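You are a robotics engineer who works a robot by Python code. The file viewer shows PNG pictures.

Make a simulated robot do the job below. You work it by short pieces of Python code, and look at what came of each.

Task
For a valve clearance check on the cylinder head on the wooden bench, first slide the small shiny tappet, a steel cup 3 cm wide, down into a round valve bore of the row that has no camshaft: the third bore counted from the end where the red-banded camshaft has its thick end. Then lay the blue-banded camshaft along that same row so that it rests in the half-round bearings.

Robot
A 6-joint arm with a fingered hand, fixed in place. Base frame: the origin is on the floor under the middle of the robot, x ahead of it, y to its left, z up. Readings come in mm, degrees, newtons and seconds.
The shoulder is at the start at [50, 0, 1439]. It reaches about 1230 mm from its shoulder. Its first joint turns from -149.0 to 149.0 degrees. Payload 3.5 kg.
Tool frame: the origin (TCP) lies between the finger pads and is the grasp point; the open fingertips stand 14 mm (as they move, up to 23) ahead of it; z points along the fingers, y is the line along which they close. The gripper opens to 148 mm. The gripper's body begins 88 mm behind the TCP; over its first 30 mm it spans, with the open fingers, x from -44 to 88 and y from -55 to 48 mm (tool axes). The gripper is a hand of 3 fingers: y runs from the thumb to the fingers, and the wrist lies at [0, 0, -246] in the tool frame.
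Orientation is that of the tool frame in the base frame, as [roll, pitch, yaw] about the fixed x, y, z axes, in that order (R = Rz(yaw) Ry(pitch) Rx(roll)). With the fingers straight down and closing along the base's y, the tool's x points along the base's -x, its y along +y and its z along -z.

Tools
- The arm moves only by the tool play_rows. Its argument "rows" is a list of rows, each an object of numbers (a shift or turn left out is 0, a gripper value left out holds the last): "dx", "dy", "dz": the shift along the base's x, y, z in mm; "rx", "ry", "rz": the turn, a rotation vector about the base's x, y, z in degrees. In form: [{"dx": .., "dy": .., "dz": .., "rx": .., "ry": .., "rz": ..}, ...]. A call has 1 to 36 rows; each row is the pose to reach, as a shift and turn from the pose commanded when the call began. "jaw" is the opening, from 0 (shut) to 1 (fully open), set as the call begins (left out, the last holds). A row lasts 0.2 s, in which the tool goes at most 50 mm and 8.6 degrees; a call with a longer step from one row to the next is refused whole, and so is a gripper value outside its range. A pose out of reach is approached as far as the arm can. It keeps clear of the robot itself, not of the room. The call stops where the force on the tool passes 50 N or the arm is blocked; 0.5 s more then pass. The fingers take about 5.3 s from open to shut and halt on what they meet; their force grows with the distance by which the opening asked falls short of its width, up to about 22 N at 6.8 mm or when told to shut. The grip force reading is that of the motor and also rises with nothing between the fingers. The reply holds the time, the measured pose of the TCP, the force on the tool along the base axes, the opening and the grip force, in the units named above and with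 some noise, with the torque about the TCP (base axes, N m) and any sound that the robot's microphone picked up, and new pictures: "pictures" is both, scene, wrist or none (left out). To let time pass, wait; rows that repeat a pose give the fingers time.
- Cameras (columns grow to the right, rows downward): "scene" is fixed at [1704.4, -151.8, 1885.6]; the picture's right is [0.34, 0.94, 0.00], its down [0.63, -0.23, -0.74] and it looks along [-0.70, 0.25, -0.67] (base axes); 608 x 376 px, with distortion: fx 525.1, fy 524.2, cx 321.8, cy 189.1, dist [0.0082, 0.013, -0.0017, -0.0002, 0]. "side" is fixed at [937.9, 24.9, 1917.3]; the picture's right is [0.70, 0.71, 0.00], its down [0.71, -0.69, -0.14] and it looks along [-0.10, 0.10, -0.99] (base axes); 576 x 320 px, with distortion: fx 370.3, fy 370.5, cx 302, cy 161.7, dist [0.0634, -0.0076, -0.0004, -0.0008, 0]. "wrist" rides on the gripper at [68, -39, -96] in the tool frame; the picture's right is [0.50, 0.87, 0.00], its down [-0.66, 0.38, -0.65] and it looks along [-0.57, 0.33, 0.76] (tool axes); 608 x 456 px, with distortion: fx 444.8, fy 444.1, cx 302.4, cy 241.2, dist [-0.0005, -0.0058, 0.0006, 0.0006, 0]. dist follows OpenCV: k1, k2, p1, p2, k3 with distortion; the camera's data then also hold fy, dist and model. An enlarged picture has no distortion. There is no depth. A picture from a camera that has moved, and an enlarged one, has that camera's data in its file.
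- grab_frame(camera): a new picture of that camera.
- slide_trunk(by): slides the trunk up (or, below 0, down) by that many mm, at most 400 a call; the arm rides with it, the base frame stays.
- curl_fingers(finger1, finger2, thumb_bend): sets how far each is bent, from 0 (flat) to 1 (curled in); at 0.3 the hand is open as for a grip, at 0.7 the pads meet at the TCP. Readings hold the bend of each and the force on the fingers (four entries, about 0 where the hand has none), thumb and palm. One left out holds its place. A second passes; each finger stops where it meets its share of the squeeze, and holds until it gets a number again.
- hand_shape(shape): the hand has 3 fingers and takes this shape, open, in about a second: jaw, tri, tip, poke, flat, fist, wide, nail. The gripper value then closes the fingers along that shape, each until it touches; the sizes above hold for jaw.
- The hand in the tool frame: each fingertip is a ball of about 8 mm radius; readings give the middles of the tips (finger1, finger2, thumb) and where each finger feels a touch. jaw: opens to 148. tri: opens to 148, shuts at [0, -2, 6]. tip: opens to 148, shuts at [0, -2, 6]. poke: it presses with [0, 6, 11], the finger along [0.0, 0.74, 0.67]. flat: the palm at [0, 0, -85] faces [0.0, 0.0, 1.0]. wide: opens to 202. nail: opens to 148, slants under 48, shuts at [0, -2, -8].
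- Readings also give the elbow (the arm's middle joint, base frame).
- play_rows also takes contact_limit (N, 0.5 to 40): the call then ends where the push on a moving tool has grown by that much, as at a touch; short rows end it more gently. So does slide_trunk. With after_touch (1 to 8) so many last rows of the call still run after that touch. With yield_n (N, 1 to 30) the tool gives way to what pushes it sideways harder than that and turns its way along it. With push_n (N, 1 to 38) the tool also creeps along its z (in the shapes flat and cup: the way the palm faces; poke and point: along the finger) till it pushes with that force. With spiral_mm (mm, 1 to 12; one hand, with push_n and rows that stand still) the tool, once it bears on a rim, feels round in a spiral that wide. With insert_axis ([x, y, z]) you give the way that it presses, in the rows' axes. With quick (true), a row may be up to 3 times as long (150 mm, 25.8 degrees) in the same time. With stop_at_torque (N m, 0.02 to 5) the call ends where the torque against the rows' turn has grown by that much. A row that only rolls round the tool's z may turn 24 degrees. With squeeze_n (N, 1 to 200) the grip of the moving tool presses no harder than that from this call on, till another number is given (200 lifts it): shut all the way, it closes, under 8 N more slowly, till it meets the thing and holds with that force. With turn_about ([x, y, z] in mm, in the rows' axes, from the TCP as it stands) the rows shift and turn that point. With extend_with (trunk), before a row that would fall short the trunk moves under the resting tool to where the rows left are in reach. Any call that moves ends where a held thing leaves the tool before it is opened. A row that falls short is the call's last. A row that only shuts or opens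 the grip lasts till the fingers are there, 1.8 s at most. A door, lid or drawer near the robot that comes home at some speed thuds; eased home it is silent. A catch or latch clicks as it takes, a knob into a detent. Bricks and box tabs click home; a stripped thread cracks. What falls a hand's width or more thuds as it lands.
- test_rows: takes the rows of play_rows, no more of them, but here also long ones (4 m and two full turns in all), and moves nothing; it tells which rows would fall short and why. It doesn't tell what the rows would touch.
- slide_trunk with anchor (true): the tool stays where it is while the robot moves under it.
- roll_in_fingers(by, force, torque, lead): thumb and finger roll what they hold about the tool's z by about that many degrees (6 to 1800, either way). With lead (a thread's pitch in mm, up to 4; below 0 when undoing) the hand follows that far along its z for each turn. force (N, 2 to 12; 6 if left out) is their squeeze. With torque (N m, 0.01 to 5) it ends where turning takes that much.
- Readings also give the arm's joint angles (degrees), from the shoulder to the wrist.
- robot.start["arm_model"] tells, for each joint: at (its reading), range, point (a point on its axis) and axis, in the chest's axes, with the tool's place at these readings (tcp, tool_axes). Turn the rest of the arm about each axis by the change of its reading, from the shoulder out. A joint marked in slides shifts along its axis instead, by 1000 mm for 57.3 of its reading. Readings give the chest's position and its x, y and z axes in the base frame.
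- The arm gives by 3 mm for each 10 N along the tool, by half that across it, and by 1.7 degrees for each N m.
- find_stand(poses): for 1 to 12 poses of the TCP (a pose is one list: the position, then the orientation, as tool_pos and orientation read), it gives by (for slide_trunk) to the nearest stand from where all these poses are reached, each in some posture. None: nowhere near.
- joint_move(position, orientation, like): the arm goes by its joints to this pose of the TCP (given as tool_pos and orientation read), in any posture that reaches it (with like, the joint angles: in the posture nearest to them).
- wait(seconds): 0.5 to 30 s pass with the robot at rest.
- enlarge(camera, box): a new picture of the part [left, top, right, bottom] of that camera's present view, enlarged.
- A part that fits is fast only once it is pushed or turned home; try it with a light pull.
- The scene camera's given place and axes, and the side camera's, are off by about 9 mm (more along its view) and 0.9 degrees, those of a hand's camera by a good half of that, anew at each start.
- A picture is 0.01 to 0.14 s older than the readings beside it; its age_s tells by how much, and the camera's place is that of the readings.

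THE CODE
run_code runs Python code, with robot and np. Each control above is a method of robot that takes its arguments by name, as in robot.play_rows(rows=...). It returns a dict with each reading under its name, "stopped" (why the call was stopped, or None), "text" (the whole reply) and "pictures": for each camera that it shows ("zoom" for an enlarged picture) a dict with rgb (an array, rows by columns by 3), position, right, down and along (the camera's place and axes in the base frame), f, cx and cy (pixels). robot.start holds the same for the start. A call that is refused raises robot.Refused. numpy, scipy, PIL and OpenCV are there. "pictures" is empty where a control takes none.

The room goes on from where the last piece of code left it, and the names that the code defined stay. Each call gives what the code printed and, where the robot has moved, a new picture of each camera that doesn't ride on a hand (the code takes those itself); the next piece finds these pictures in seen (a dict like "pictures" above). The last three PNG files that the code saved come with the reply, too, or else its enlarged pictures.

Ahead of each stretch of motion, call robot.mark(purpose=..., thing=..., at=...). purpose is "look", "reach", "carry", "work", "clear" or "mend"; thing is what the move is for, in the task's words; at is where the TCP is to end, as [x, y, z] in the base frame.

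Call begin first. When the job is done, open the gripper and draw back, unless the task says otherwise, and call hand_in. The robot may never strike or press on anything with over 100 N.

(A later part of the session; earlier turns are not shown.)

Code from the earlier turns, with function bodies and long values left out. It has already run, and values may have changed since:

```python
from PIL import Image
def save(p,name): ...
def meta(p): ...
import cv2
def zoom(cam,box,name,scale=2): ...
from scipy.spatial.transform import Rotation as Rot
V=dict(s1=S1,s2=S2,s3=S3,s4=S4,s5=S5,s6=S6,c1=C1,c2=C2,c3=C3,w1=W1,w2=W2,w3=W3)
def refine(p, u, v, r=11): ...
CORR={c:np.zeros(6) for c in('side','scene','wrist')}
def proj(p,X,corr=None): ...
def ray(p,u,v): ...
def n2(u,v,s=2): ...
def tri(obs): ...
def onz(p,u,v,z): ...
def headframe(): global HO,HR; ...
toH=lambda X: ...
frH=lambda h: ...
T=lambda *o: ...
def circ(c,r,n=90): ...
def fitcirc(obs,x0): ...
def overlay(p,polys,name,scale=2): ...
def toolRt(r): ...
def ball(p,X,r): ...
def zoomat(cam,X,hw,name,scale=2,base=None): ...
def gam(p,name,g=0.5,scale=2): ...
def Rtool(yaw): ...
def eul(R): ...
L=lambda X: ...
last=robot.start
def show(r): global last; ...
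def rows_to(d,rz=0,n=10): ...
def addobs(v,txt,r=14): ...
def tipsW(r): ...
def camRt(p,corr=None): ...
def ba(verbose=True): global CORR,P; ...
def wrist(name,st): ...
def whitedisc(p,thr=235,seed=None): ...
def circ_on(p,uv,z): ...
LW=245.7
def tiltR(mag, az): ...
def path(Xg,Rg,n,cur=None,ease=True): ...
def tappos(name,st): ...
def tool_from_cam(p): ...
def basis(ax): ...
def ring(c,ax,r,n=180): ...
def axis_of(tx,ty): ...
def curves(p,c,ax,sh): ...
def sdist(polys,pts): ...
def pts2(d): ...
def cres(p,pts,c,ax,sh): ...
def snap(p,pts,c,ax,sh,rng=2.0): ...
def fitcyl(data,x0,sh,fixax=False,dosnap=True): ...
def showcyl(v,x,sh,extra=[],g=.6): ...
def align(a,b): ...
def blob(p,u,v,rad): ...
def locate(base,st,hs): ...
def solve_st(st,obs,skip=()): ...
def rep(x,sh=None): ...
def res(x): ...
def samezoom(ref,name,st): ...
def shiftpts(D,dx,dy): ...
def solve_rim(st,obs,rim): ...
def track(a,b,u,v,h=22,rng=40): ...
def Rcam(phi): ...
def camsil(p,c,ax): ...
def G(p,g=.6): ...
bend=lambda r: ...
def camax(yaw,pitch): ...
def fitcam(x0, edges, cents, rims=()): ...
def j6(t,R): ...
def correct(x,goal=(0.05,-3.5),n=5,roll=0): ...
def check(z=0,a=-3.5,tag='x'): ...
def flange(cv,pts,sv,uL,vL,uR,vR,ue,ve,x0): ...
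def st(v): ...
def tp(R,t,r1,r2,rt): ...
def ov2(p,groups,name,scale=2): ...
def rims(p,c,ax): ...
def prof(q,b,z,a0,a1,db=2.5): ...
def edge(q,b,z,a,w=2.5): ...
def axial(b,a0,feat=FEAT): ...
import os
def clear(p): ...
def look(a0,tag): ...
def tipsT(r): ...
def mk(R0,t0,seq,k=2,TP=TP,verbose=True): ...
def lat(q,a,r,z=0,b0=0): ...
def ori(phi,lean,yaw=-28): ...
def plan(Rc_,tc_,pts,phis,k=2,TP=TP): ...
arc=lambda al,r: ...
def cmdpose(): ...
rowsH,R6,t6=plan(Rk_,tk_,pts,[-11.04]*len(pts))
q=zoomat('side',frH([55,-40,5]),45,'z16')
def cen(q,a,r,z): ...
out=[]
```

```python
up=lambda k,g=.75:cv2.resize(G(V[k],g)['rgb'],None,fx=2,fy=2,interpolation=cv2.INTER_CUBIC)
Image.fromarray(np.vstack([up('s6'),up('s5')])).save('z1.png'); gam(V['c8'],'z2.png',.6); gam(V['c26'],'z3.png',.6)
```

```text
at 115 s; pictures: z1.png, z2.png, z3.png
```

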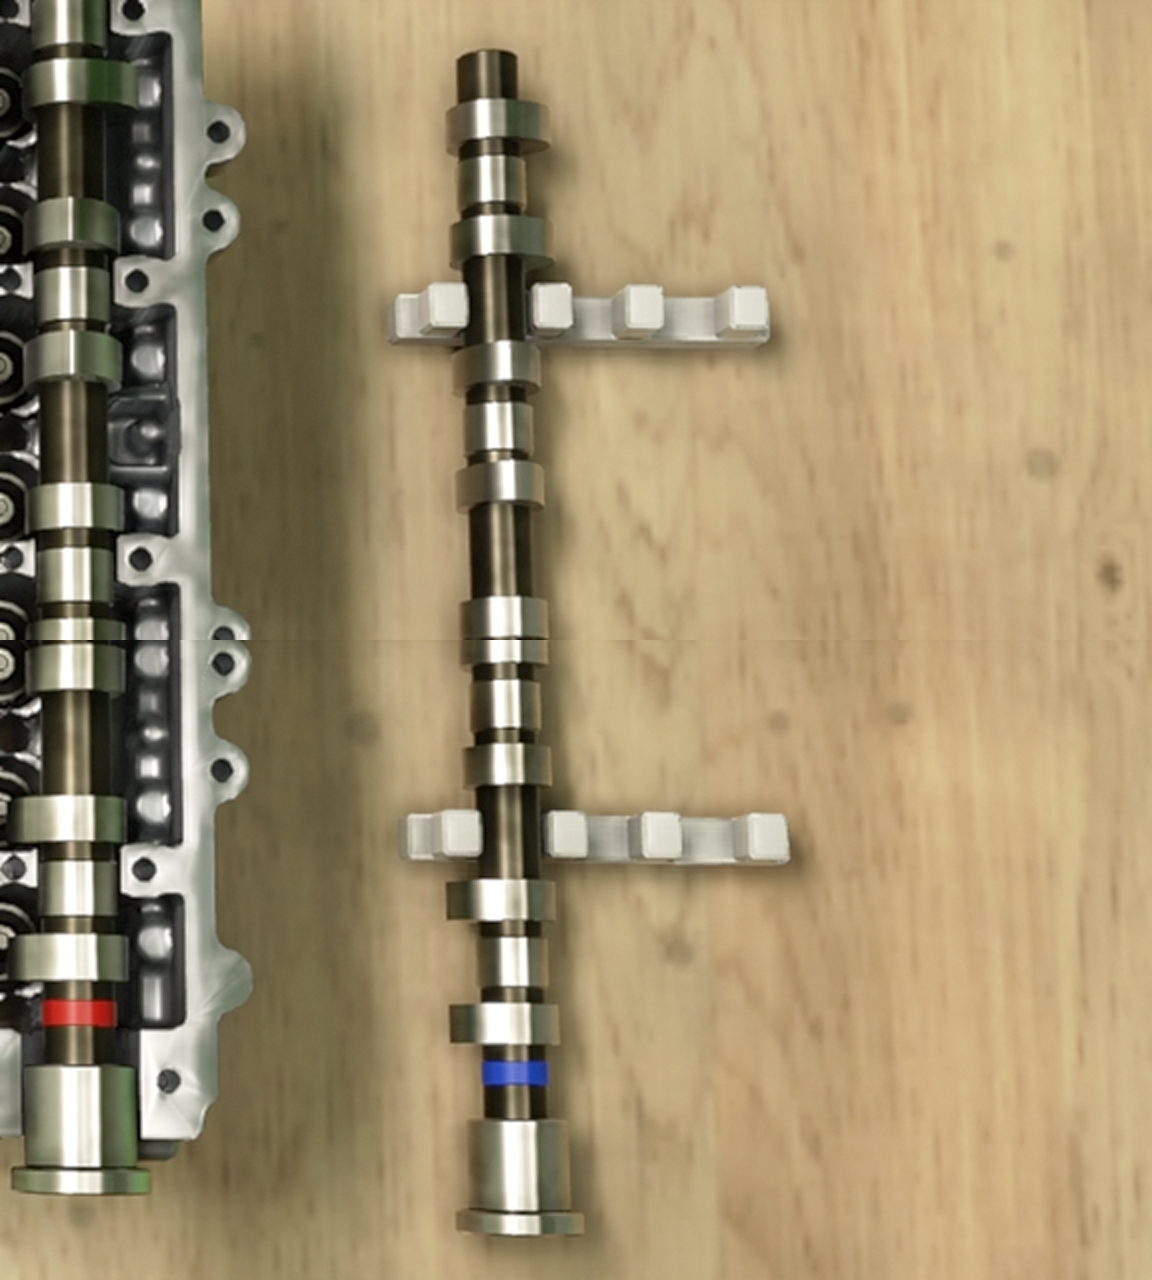

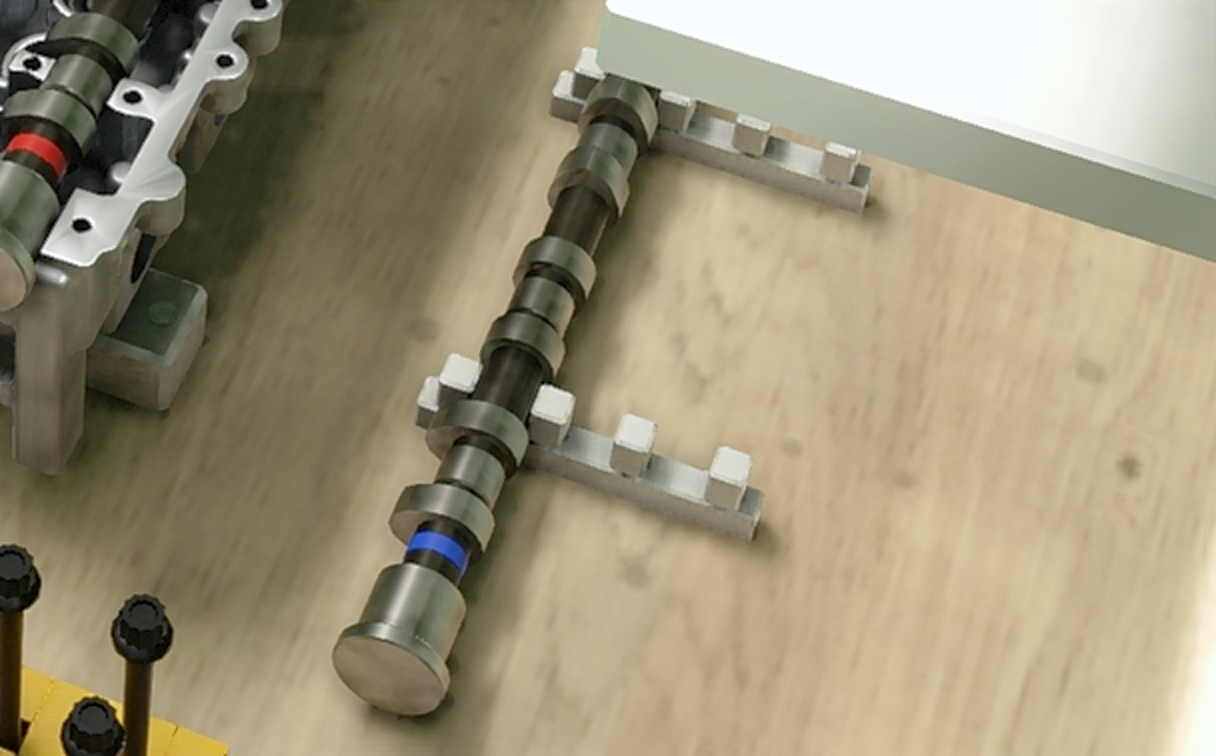

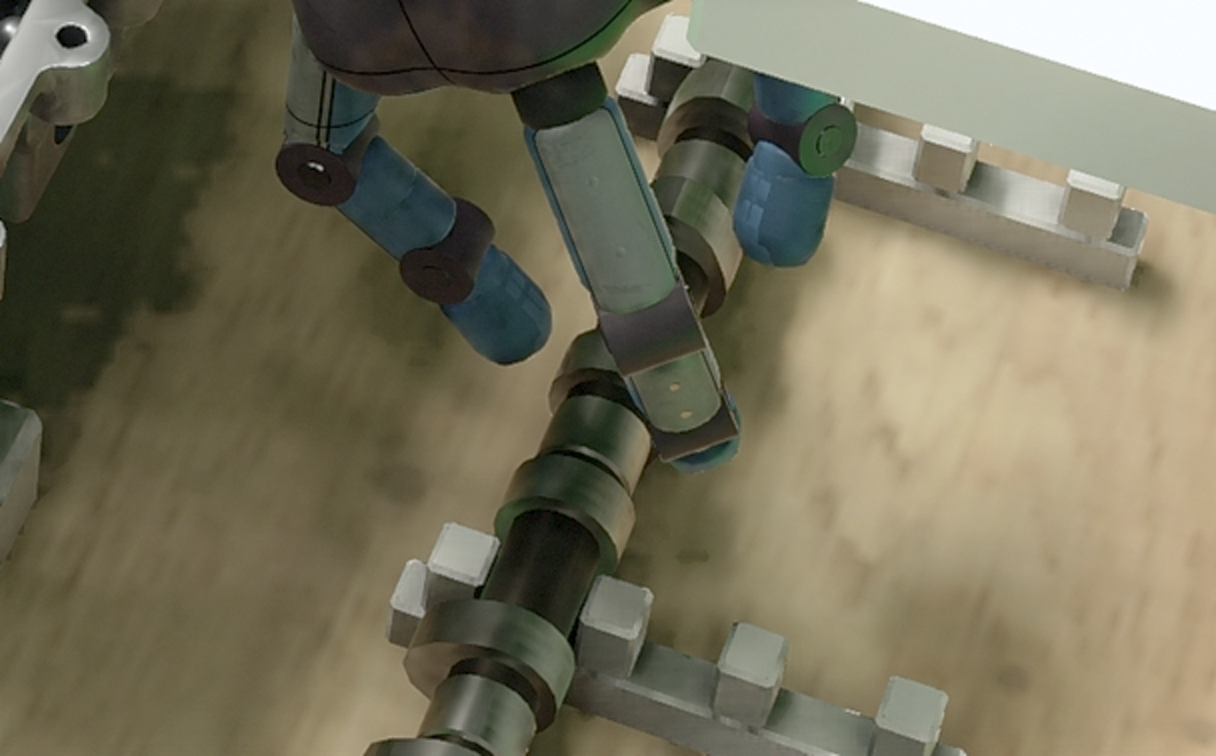

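```python
robot.mark(purpose='mend',thing='blue-banded camshaft',at=[float(x) for x in t6+[0,0,18]])
RC1=show(robot.slide_trunk(by=18)); st(RC1)
Rk_,tk_=cmdpose(); print(toH(tk_),toH(t6),np.degrees(Rot.from_matrix(Rk_@R6.T).as_rotvec()))
def Rgp(phi,pit): return Rot.from_rotvec(HR[:,0]*np.radians(pit)).as_matrix()@Rcam(phi)
print(HR.T@Rgp(0,4)[:,0])
CJ=np.array([0,2,6.])
Rg=Rgp(24,3); tg=frH([0.8,153.3,4.3])-Rg@CJ; print(j6(tg,Rg))
TPg=tipsT(42); rv=Rot.from_matrix(Rg@R6.T).as_rotvec(); n=17; rowsT=[]
for k in range(1,n+1):
    s=k/n; s=s*s*(3-2*s); Rk=Rot.from_rotvec(rv*s).as_matrix()@R6; X=tk_+(tg-tk_)*s; X[2]=tk_[2]+LW*(Rk[2,2]-R6[2,2]); d=X-tk_; g=np.degrees(rv*s)
    rowsT.append(dict(dx=float(d[0]),dy=float(d[1]),dz=float(d[2]),rx=float(g[0]),ry=float(g[1]),rz=float(g[2])))
    tips=[toH(X+Rk@v) for v in tipsT(max(42,56-2.5*k))]; print(k,np.round(tips).tolist(),[float(np.round(min(clear(p)))) for p in tips],round(j6(X,Rk),1))
t7=X; R7=Rk
print(robot.test_rows(rows=rowsT)['text'])
look(-5.5,'m8')
```

```text
time: 116.2
tool_pos: [990.5, 95.3, 1080.5]
orientation: [177.0, -17.6, 109.3]
force: [0.4, -0.3, -0.4]
ft_torque: [0.01, 0.01, 0.01]
grip_width: 99.5
grasp_force: 0.1
shape: tri
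bend: [0.44, 0.44, 0.42]
finger forces: [0.0, 0.0, 0.0, 0.1, 0.0, 0.0]
fingertips: [[48.5, 27.5, 6.4], [-47.6, 28.0, 5.4], [-0.3, -56.7, 5.9]]
joint angles: [-1.3, 0.0, 14.7, 14.7, 17.6, -92.6, -17.2]
elbow: [903.0, 23.3, 1315.4]
trunk travel left (down, up): [-829.0, 141.0]
chest position: [-0.1, 0.3, 1314.5]
chest axes: [[1.0, -0.0008, 0.0001], [0.0008, 1.0, 0.0001], [-0.0001, -0.0001, 1.0]]
[  54.  -133.    46.4] F [ 0.1 -0.5 -0.4] T [0.01 0.   0.01] 
 [[  99.7 -102.    56.3]
 [  60.3 -185.    28.3]
 [   4.2 -106.4   37.9]]
[  53.43 -132.64   46.74] [  53.73 -132.59   28.6 ] [-0.04  0.41  0.09]
[-0.    1.    0.07]
-113.21202773982384
1 [[97.0, -101.0, 56.0], [59.0, -180.0, 28.0], [6.0, -104.0, 38.0]] [48.0, 30.0, 15.0] -92.7
2 [[93.0, -93.0, 54.0], [57.0, -169.0, 28.0], [7.0, -98.0, 38.0]] [46.0, 24.0, 15.0] -93.2
3 [[88.0, -81.0, 51.0], [56.0, -154.0, 27.0], [6.0, -88.0, 38.0]] [43.0, 19.0, 17.0] -94.0
4 [[83.0, -65.0, 48.0], [53.0, -135.0, 27.0], [4.0, -73.0, 37.0]] [40.0, 19.0, 14.0] -95.1
5 [[76.0, -45.0, 44.0], [50.0, -113.0, 26.0], [2.0, -56.0, 37.0]] [36.0, 18.0, 14.0] -96.5
6 [[70.0, -23.0, 41.0], [47.0, -90.0, 25.0], [-1.0, -36.0, 38.0]] [33.0, 17.0, 15.0] -98.0
7 [[65.0, 2.0, 39.0], [44.0, -66.0, 25.0], [-6.0, -14.0, 39.0]] [31.0, 17.0, 16.0] -99.6
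8 [[59.0, 29.0, 38.0], [40.0, -41.0, 25.0], [-11.0, 8.0, 41.0]] [30.0, 17.0, 19.0] -101.4
9 [[52.0, 55.0, 37.0], [37.0, -15.0, 26.0], [-16.0, 32.0, 43.0]] [29.0, 18.0, 24.0] -103.2
10 [[46.0, 81.0, 37.0], [33.0, 10.0, 28.0], [-21.0, 55.0, 46.0]] [29.0, 19.0, 27.0] -105.0
11 [[40.0, 106.0, 37.0], [30.0, 34.0, 29.0], [-25.0, 77.0, 50.0]] [29.0, 21.0, 34.0] -106.8
12 [[34.0, 129.0, 38.0], [27.0, 57.0, 32.0], [-29.0, 97.0, 54.0]] [27.0, 18.0, 38.0] -108.5
13 [[29.0, 149.0, 40.0], [24.0, 77.0, 34.0], [-33.0, 115.0, 58.0]] [26.0, 20.0, 45.0] -110.0
14 [[25.0, 166.0, 41.0], [22.0, 93.0, 36.0], [-36.0, 130.0, 62.0]] [24.0, 18.0, 47.0] -111.3
15 [[21.0, 179.0, 42.0], [20.0, 106.0, 38.0], [-38.0, 142.0, 65.0]] [24.0, 20.0, 51.0] -112.3
16 [[19.0, 187.0, 43.0], [19.0, 114.0, 39.0], [-39.0, 150.0, 67.0]] [24.0, 23.0, 54.0] -113.0
17 [[18.0, 190.0, 44.0], [18.0, 117.0, 40.0], [-39.0, 152.0, 67.0]] [25.0, 23.0, 55.0] -113.2
every row is in reach
fingertips at the last pose, as now bent (base frame): [[733.0, 311.0, 1075.0], [801.0, 244.0, 1071.0], [714.0, 221.0, 1108.0]]
at 116 s; pictures: scene, side, wm8.png, cm8.png, sm8.png
```

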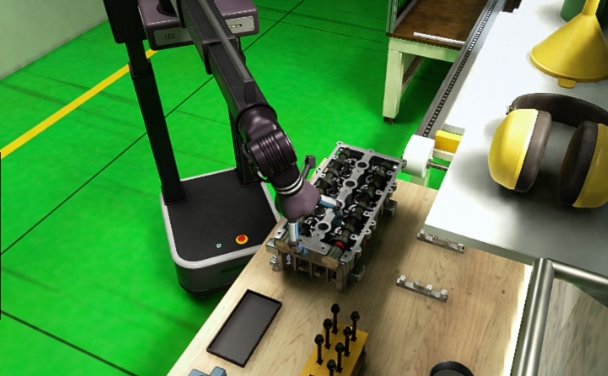

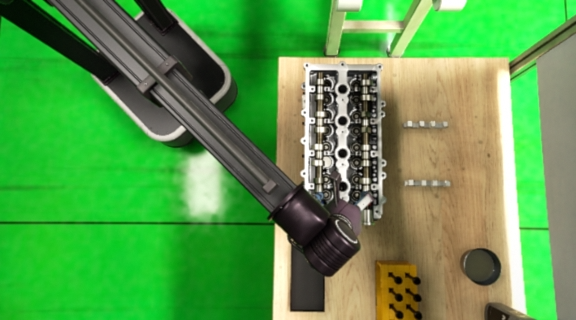

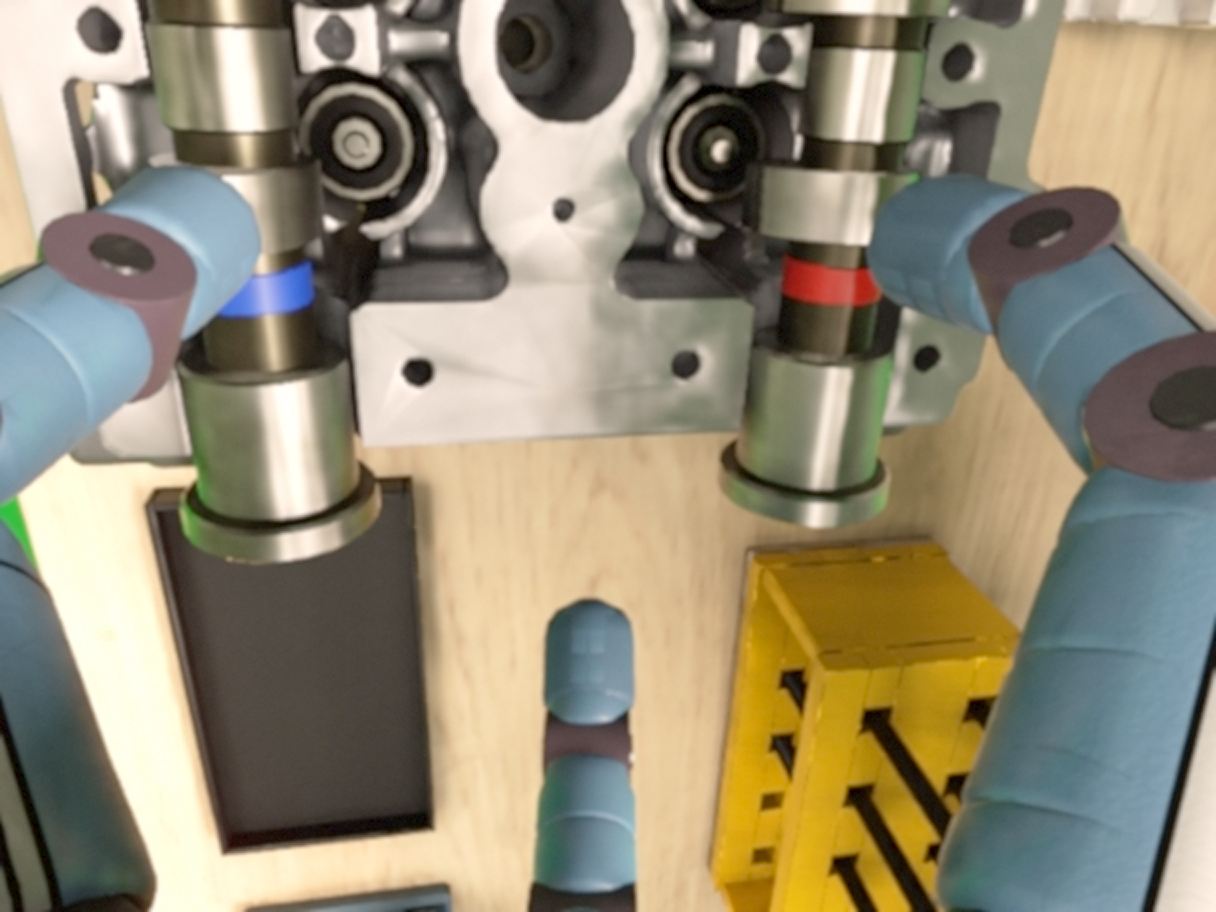

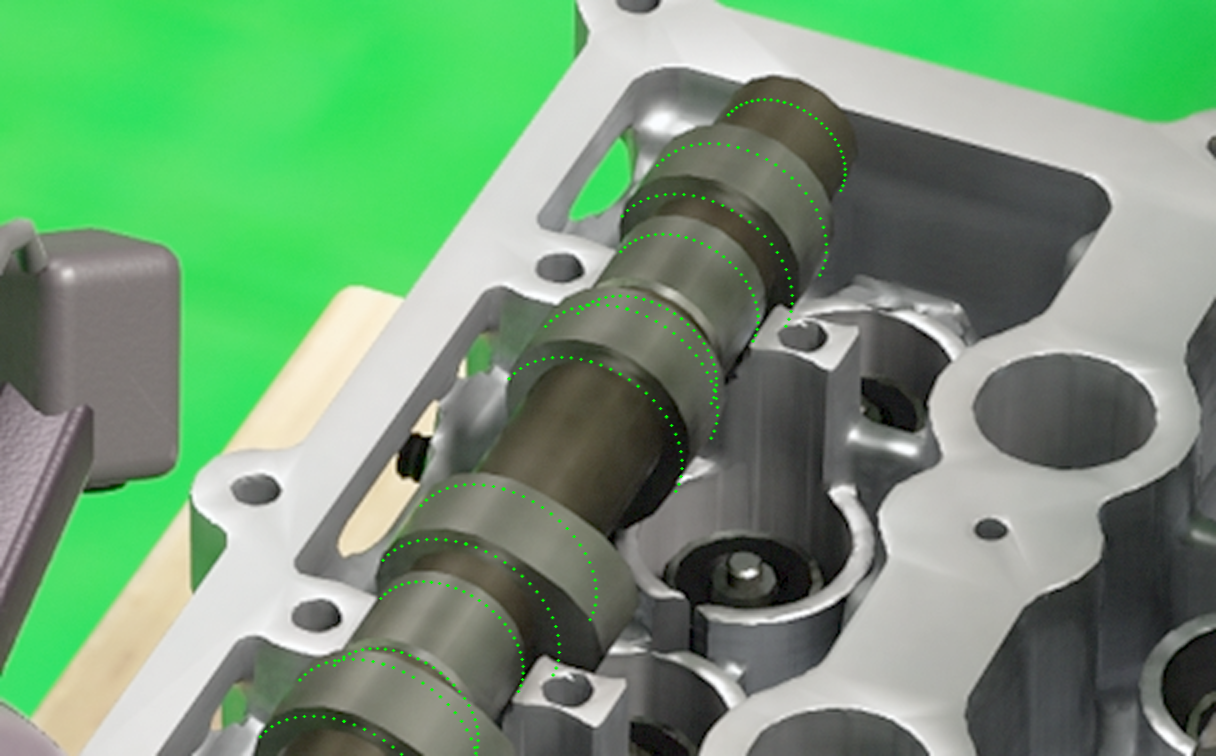

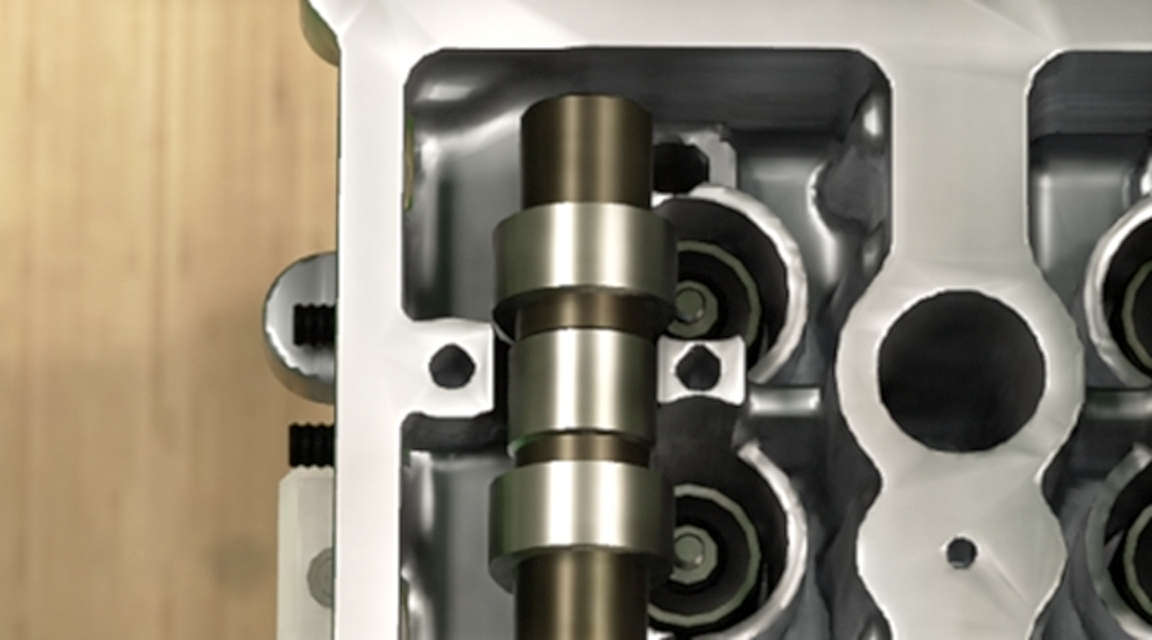

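```python
robot.mark(purpose='mend',thing='blue-banded camshaft',at=[float(x) for x in tg])
RC2=show(robot.play_rows(rows=rowsT,jaw=(2*42-16)/148)); st(RC2)
W,_=wrist('wp1','P1'); CORR['P1']=np.zeros(6); gam(W,'wp1.png',.6)
q=zoomat('scene',frH([0,135,25]),48,'cp1'); gam(q,'cp1.png',.55)
q=zoomat('side',frH([20,-40,5]),68,'sp1'); gam(q,'sp1.png',.8)
```

```text
time: 120.1
tool_pos: [753.3, 261.7, 1090.6]
orientation: [-155.9, -2.7, 135.4]
force: [-0.2, 0.6, -0.5]
ft_torque: [-0.04, 0.02, -0.02]
grip_width: 67.4
grasp_force: 0.0
shape: tri
bend: [0.52, 0.52, 0.52]
finger forces: [0.0, 0.0, 0.1, 0.0, 0.1, 0.0]
fingertips: [[35.7, 20.2, 5.9], [-35.8, 21.0, 6.0], [0.0, -41.4, 5.8]]
joint angles: [-22.6, 0.0, 11.6, 11.6, -7.3, -113.2, -24.9]
elbow: [736.8, 283.4, 1314.0]
joints allow a turn about the tool's z of: [190.0, -140.0]
trunk travel left (down, up): [-829.0, 141.0]
chest position: [0.1, 0.5, 1314.6]
chest axes: [[1.0, 0.0, 0.0], [0.0, 1.0, -0.0001], [0.0, 0.0001, 1.0]]
[  3.6 152.4  56.5] F [ 0.3  0.6 -0.5] T [-0.01  0.04 -0.02] 
 [[ 19.4 188.8  44.6]
 [ 20.6 117.4  40.8]
 [-36.5 151.5  68.1]]
at 120 s; pictures: scene, side, wp1.png, cp1.png, sp1.png
```

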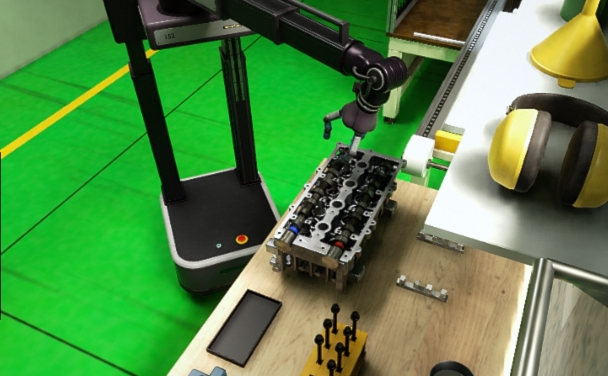

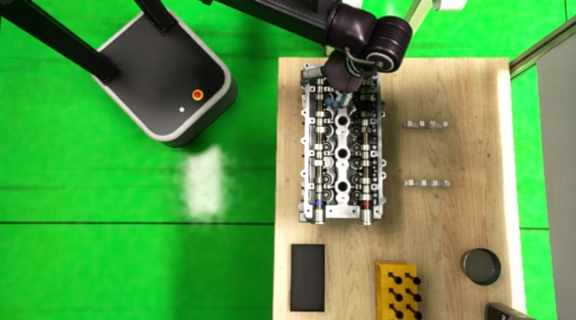

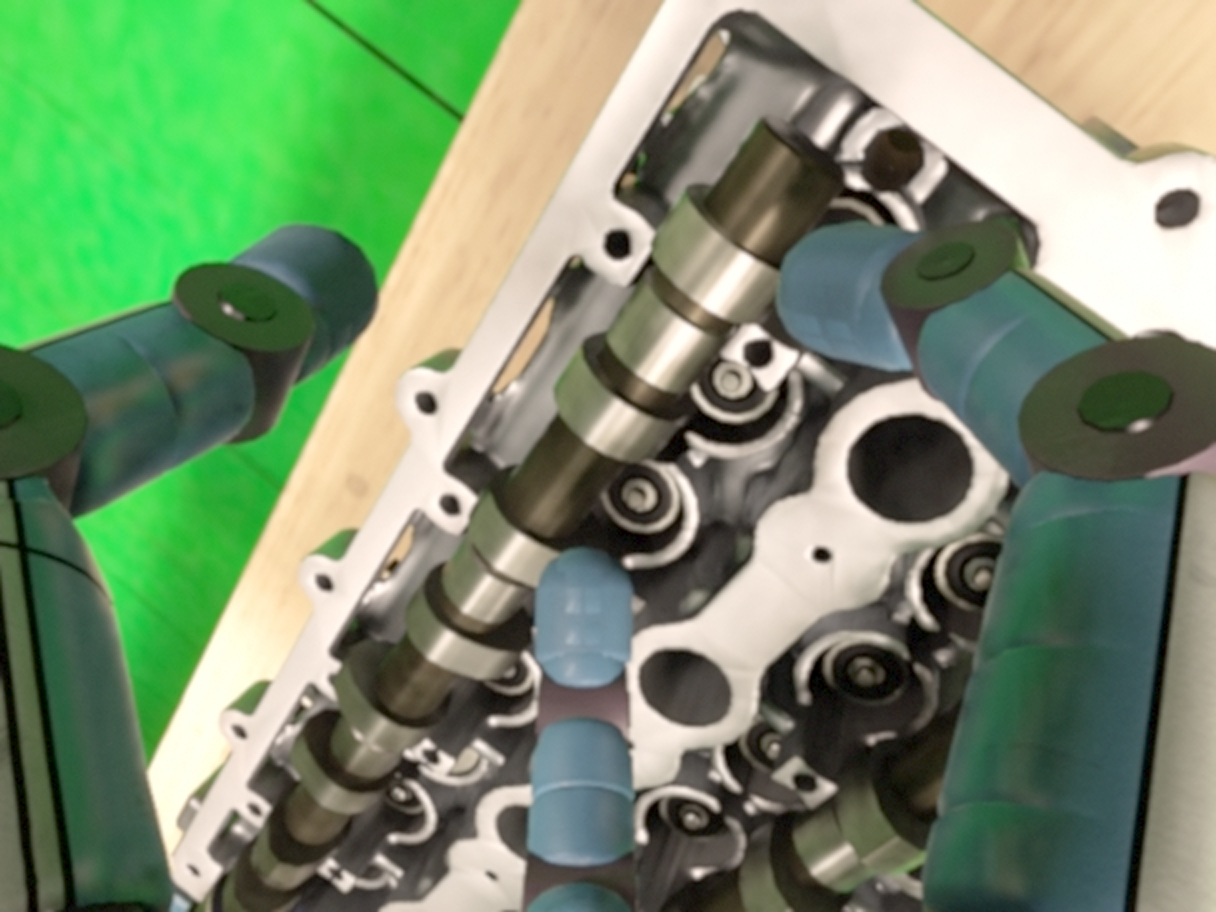

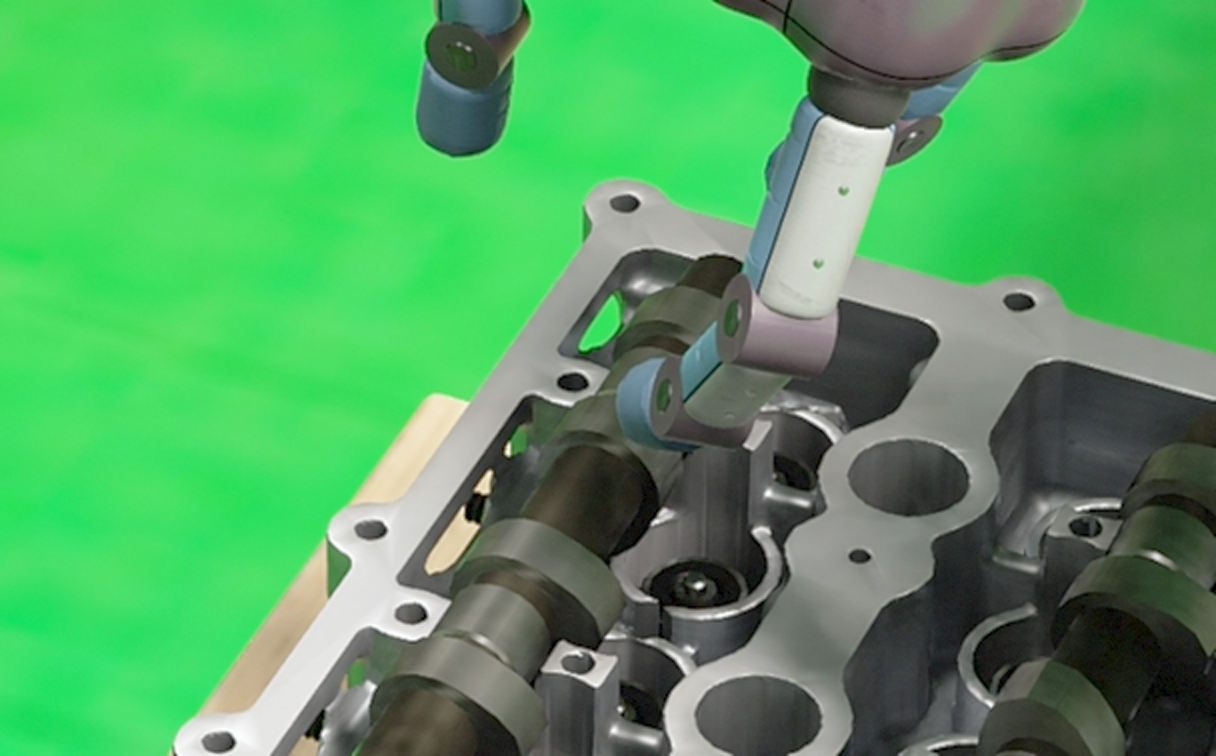

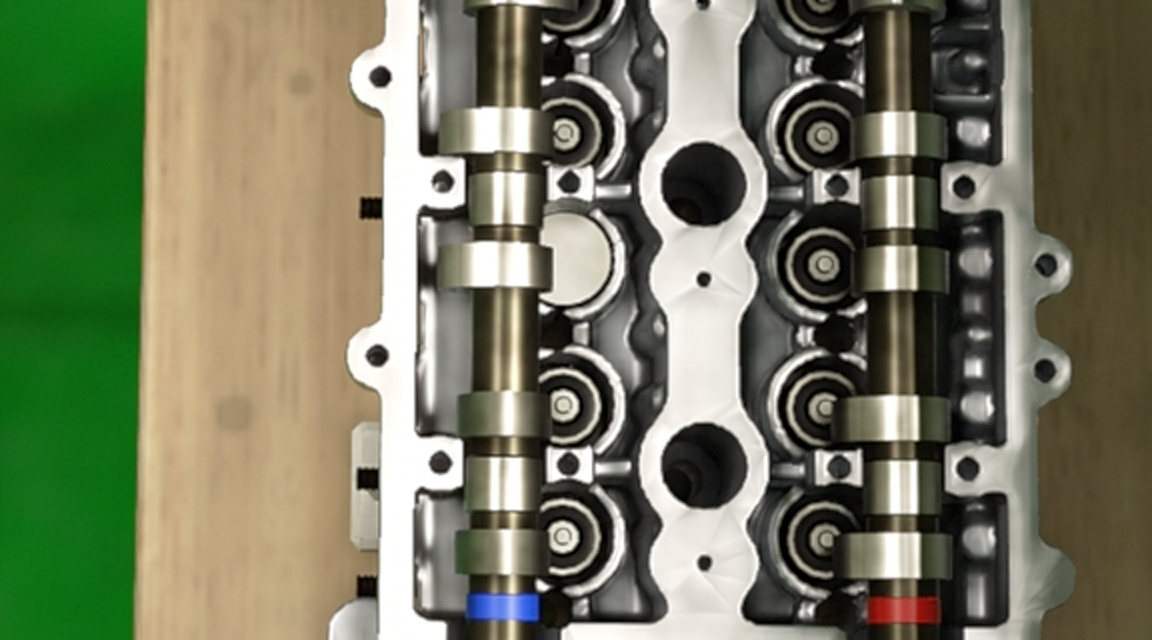

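```python
P={'o4':onz(V['z12'],*n2(452,366),HO[2]),'i4':onz(V['z12'],*n2(698,368),HO[2]),'o3':frH([-17.9,79.5,0]),'r3':onz(V['sn5b'],*n2(725.5,283),HO[2]),'e':onz(V['z3'] if False else V['sn5b'],*n2(725,30),HO[2]),'w3':onz(V['sn5b'],*n2(454,373.5),HO[2])}
print({k:np.round(toH(v),1).tolist() for k,v in P.items()})
def handpose(W,stn,pix):
    solve_st(stn,[(k,W,*n2(*uv),0) for k,uv in pix.items()])
    Rc,tc=camRt(W); W0=dict(W); W0.pop('st'); Rc0,tc0=camRt(W0); R,t=toolRt(last)
    t=np.array(W['position'])-R@[68,-39,-96]
    return Rc@Rc0.T@R, tc+Rc@Rc0.T@(t-tc0)
Rh,th=handpose(V['wp1'],'P1',dict(o4=(617,243),i4=(758,353),o3=(450,505),r3=(822,554),e=(1177,208),w3=(426,404)))
print(toH(th),toH(t7),toH(th+Rh@CJ),np.round([toH(th+Rh@np.array(v)) for v in last['fingertips']],1))
q=robot.enlarge(camera='wrist',box=[290,30,490,180])['pictures']['zoom']; gam(q,'z1.png',.5)
```

```text
{'o4': [-17.8, 159.5, 0.0], 'i4': [17.8, 159.5, 0.0], 'o3': [-17.9, 79.5, 0.0], 'r3': [55.9, 132.4, 0.0], 'e': [56.0, 222.3, 0.0], 'w3': [-36.0, 99.9, 0.0]}
P1 [ 0.46  0.91  0.46 -0.22  0.07  0.14] sd [0.44 0.62 0.13 0.18 0.12 0.1 ] {'o4': [0.06, 0.32], 'i4': [-0.03, -0.02], 'o3': [-0.02, 0.1], 'r3': [-0.11, 0.01], 'e': [0.03, -0.06], 'w3': [0.04, -0.4]}
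[  3.1  151.66  57.1 ] [  1.41 152.97  55.75] [  2.5  151.94  50.81] [[ 18.9 188.1  45.1]
 [ 20.2 116.7  41.5]
 [-37.1 150.8  68.5]]
at 120 s; pictures: z1.png
```

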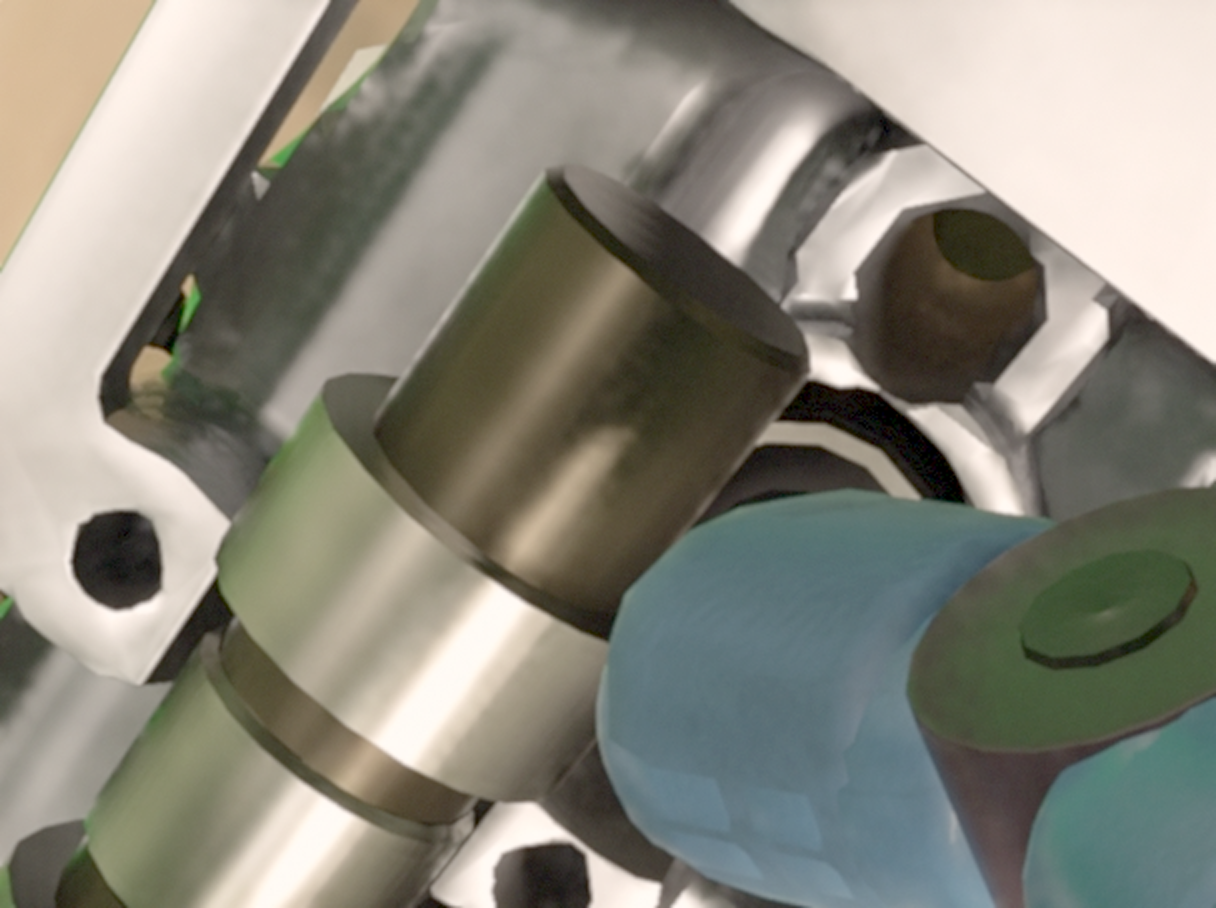

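```python
RC3=show(robot.slide_trunk(by=-47,contact_limit=9)); st(RC3)
if RC3['stopped'] is None:
    RC4=show(robot.curl_fingers(finger1=bend(28),finger2=bend(27),thumb_bend=bend(8))); st(RC4)
def look2(tag,zc=15):
    W,_=wrist('w'+tag,tag.upper()); CORR[tag.upper()]=np.zeros(6); gam(W,'w'+tag+'.png',.6)
    q=zoomat('scene',frH([0,100,zc]),48,'c'+tag); gam(q,'c'+tag+'.png',.55)
    q=zoomat('side',frH([20,-70,5]),76,'s'+tag); gam(q,'s'+tag+'.png',.8)
look2('p2')
```

```text
time: 123.5
tool_pos: [752.2, 261.7, 1043.3]
orientation: [-155.9, -2.8, 135.4]
force: [0.5, 0.5, -0.7]
ft_torque: [0.01, 0.03, -0.01]
grip_width: 67.4
grasp_force: 0.1
shape: tri
bend: [0.52, 0.52, 0.52]
finger forces: [0.0, 0.0, 0.0, 0.0, 0.0, 0.0]
fingertips: [[35.7, 20.2, 5.9], [-35.8, 21.0, 6.0], [0.0, -41.4, 5.8]]
joint angles: [-22.6, 0.0, 11.6, 11.6, -7.2, -113.2, -24.8]
elbow: [738.0, 287.7, 1267.1]
trunk travel left (down, up): [-782.0, 188.0]
chest position: [0.6, -0.7, 1267.2]
chest axes: [[1.0, 0.0, 0.0], [0.0, 1.0, -0.0001], [0.0, 0.0001, 1.0]]
[  2.8 153.2   9.2] F [ 0.7  0.  -0.7] T [ 0.03  0.01 -0.01] 
 [[ 18.6 189.6  -2.7]
 [ 19.8 118.2  -6.6]
 [-37.3 152.3  20.8]]
time: 124.8
tool_pos: [750.2, 262.6, 1044.0]
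orientation: [-155.8, -3.1, 135.6]
force: [-2.5, 3.0, 3.7]
mean force: [-0.08, 1.88, 0.67]
ft_torque: [-0.03, 0.09, 0.08]
grip_width: 27.9
grasp_force: 13.8
shape: fingers
bend: [0.56, 0.57, 0.7]
finger forces: [7.5, 6.1, 0.0, 0.1, 13.5, 0.1]
fingertips: [[27.5, 17.9, 7.1], [-24.4, 20.9, 7.1], [0.2, -14.1, 8.1]]
touch: [[22.9, 15.3, 7.4], [-23.5, 14.7, 7.5], [-1.3, -11.2, 11.6]]
joint angles: [-22.6, 0.0, 11.6, 11.6, -7.1, -113.4, -25.1]
elbow: [739.2, 287.9, 1267.5]
trunk travel left (down, up): [-782.0, 188.0]
chest position: [0.0, 0.4, 1268.2]
chest axes: [[1.0, 0.0003, 0.0006], [-0.0003, 1.0, -0.0002], [-0.0006, 0.0002, 1.0]]
[  2.1 155.2   9.9] F [1.3 1.4 0.7] T [0.04 0.08 0.08] 
 [[ 15.1 183.6  -2.4]
 [ 18.5 131.8  -6.4]
 [-14.1 155.3   8.3]]
at 125 s; pictures: scene, side, wp2.png, cp2.png, sp2.png
```

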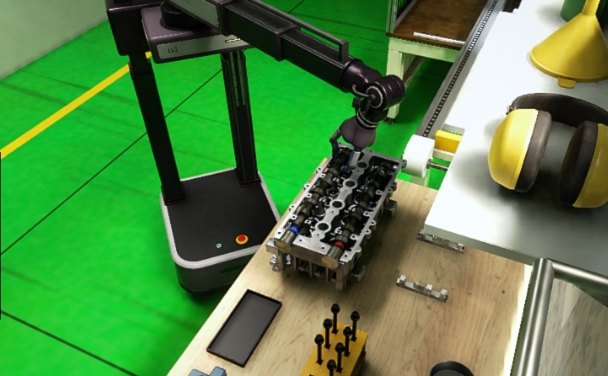

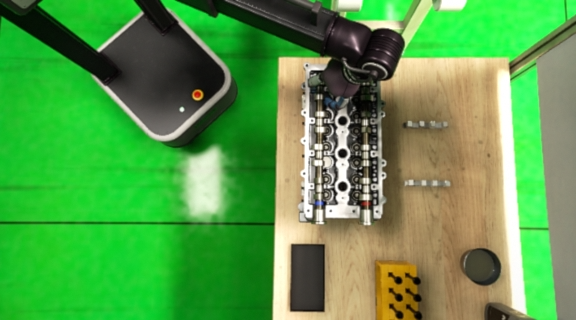

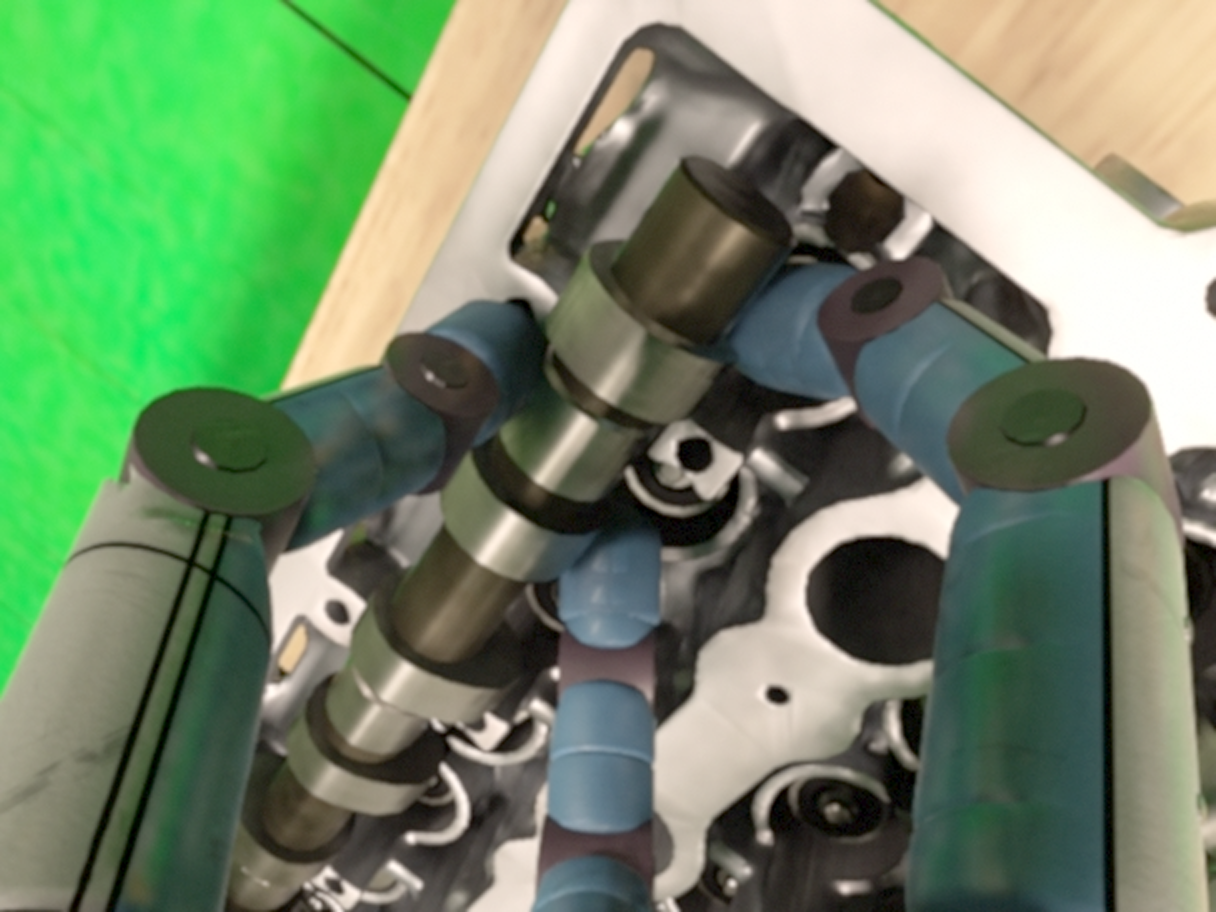

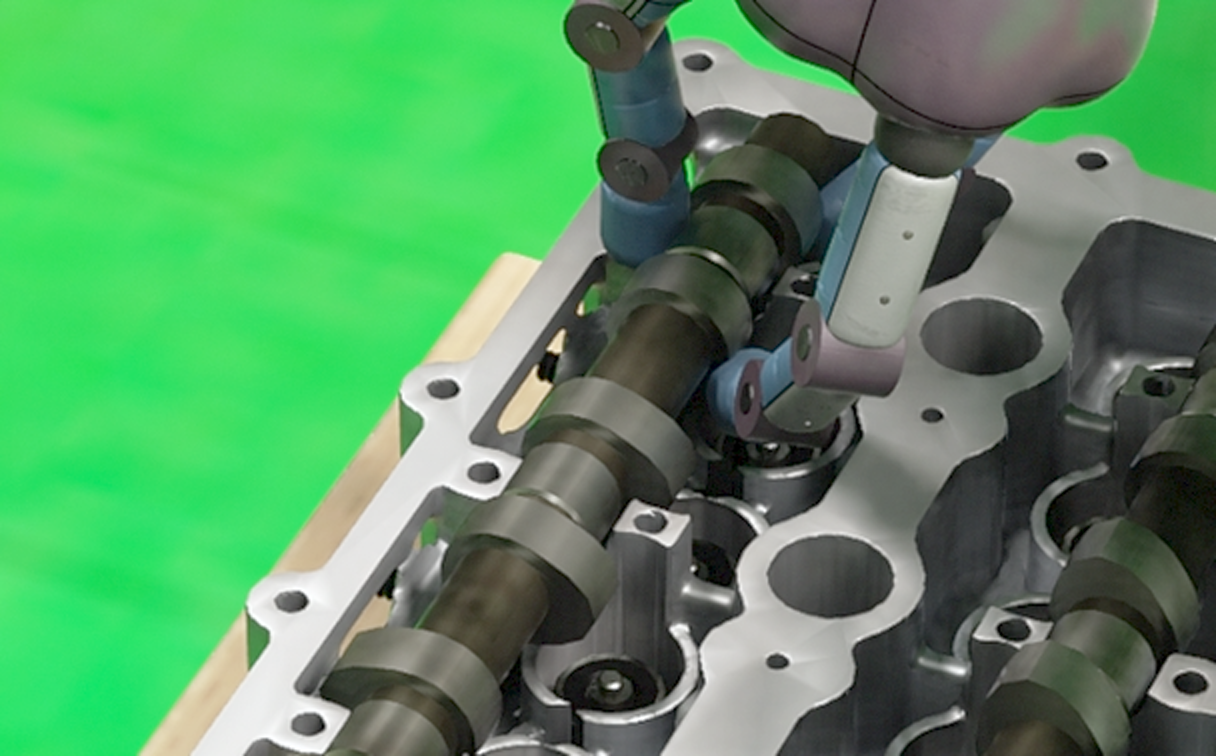

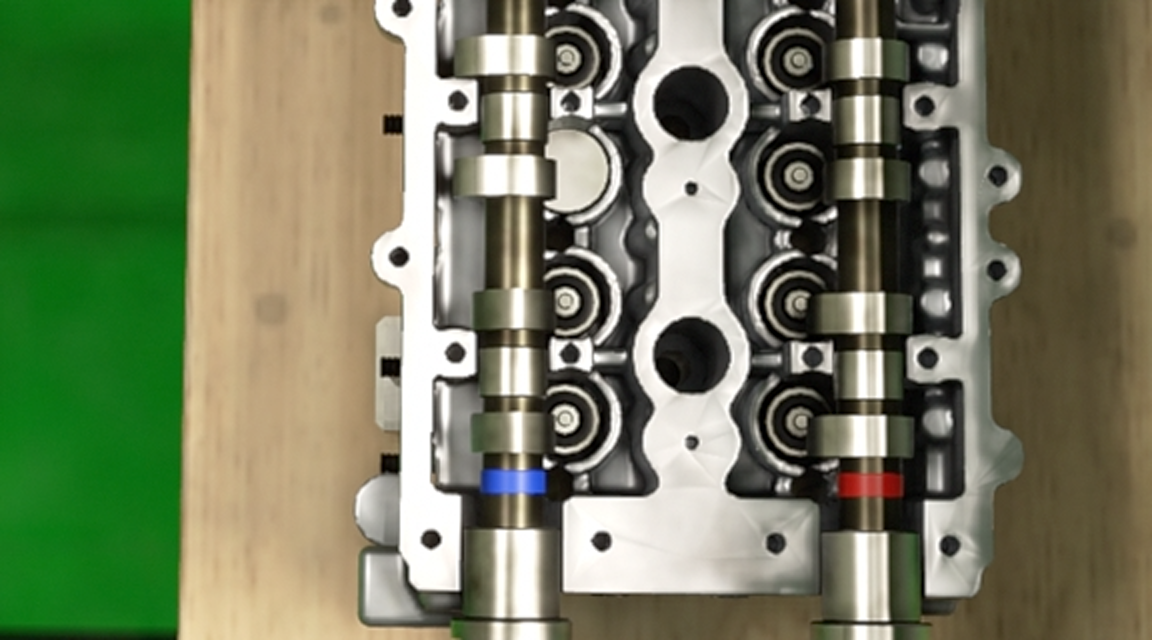

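```python
robot.mark(purpose='mend',thing='blue-banded camshaft',at=[float(x) for x in np.array(last['tool_pos'])+[0,0,30]])
RC5=show(robot.slide_trunk(by=30)); st(RC5)
look2('p3',25)
```

```text
time: 126.0
tool_pos: [752.6, 262.4, 1072.7]
orientation: [-155.9, -3.0, 135.5]
force: [-0.1, 0.4, -5.5]
ft_torque: [0.06, 0.02, -0.02]
grip_width: 26.6
grasp_force: 16.5
shape: fingers
bend: [0.56, 0.57, 0.7]
finger forces: [12.1, 6.5, 0.0, 0.0, 13.6, 0.0]
fingertips: [[29.4, 17.3, 6.2], [-23.2, 21.6, 7.2], [-0.2, -13.7, 9.2]]
touch: [[25.6, 13.9, 7.6], [-22.7, 16.4, 7.5], [-0.7, -7.5, 10.1]]
joint angles: [-22.6, 0.0, 11.6, 11.6, -7.1, -113.2, -24.9]
elbow: [739.2, 285.3, 1299.4]
trunk travel left (down, up): [-812.0, 158.0]
chest position: [0.4, 0.2, 1298.4]
chest axes: [[1.0, -0.0003, -0.0004], [0.0003, 1.0, -0.0002], [0.0004, 0.0002, 1.0]]
[  3.6 153.4  38.6] F [ 0.2  0.4 -5.5] T [ 0.06 -0.03 -0.02] 
 [[ 16.6 183.5  27.4]
 [ 20.6 131.2  22. ]
 [-12.7 153.2  35.8]]
at 126 s; pictures: scene, side, wp3.png, cp3.png, sp3.png
```

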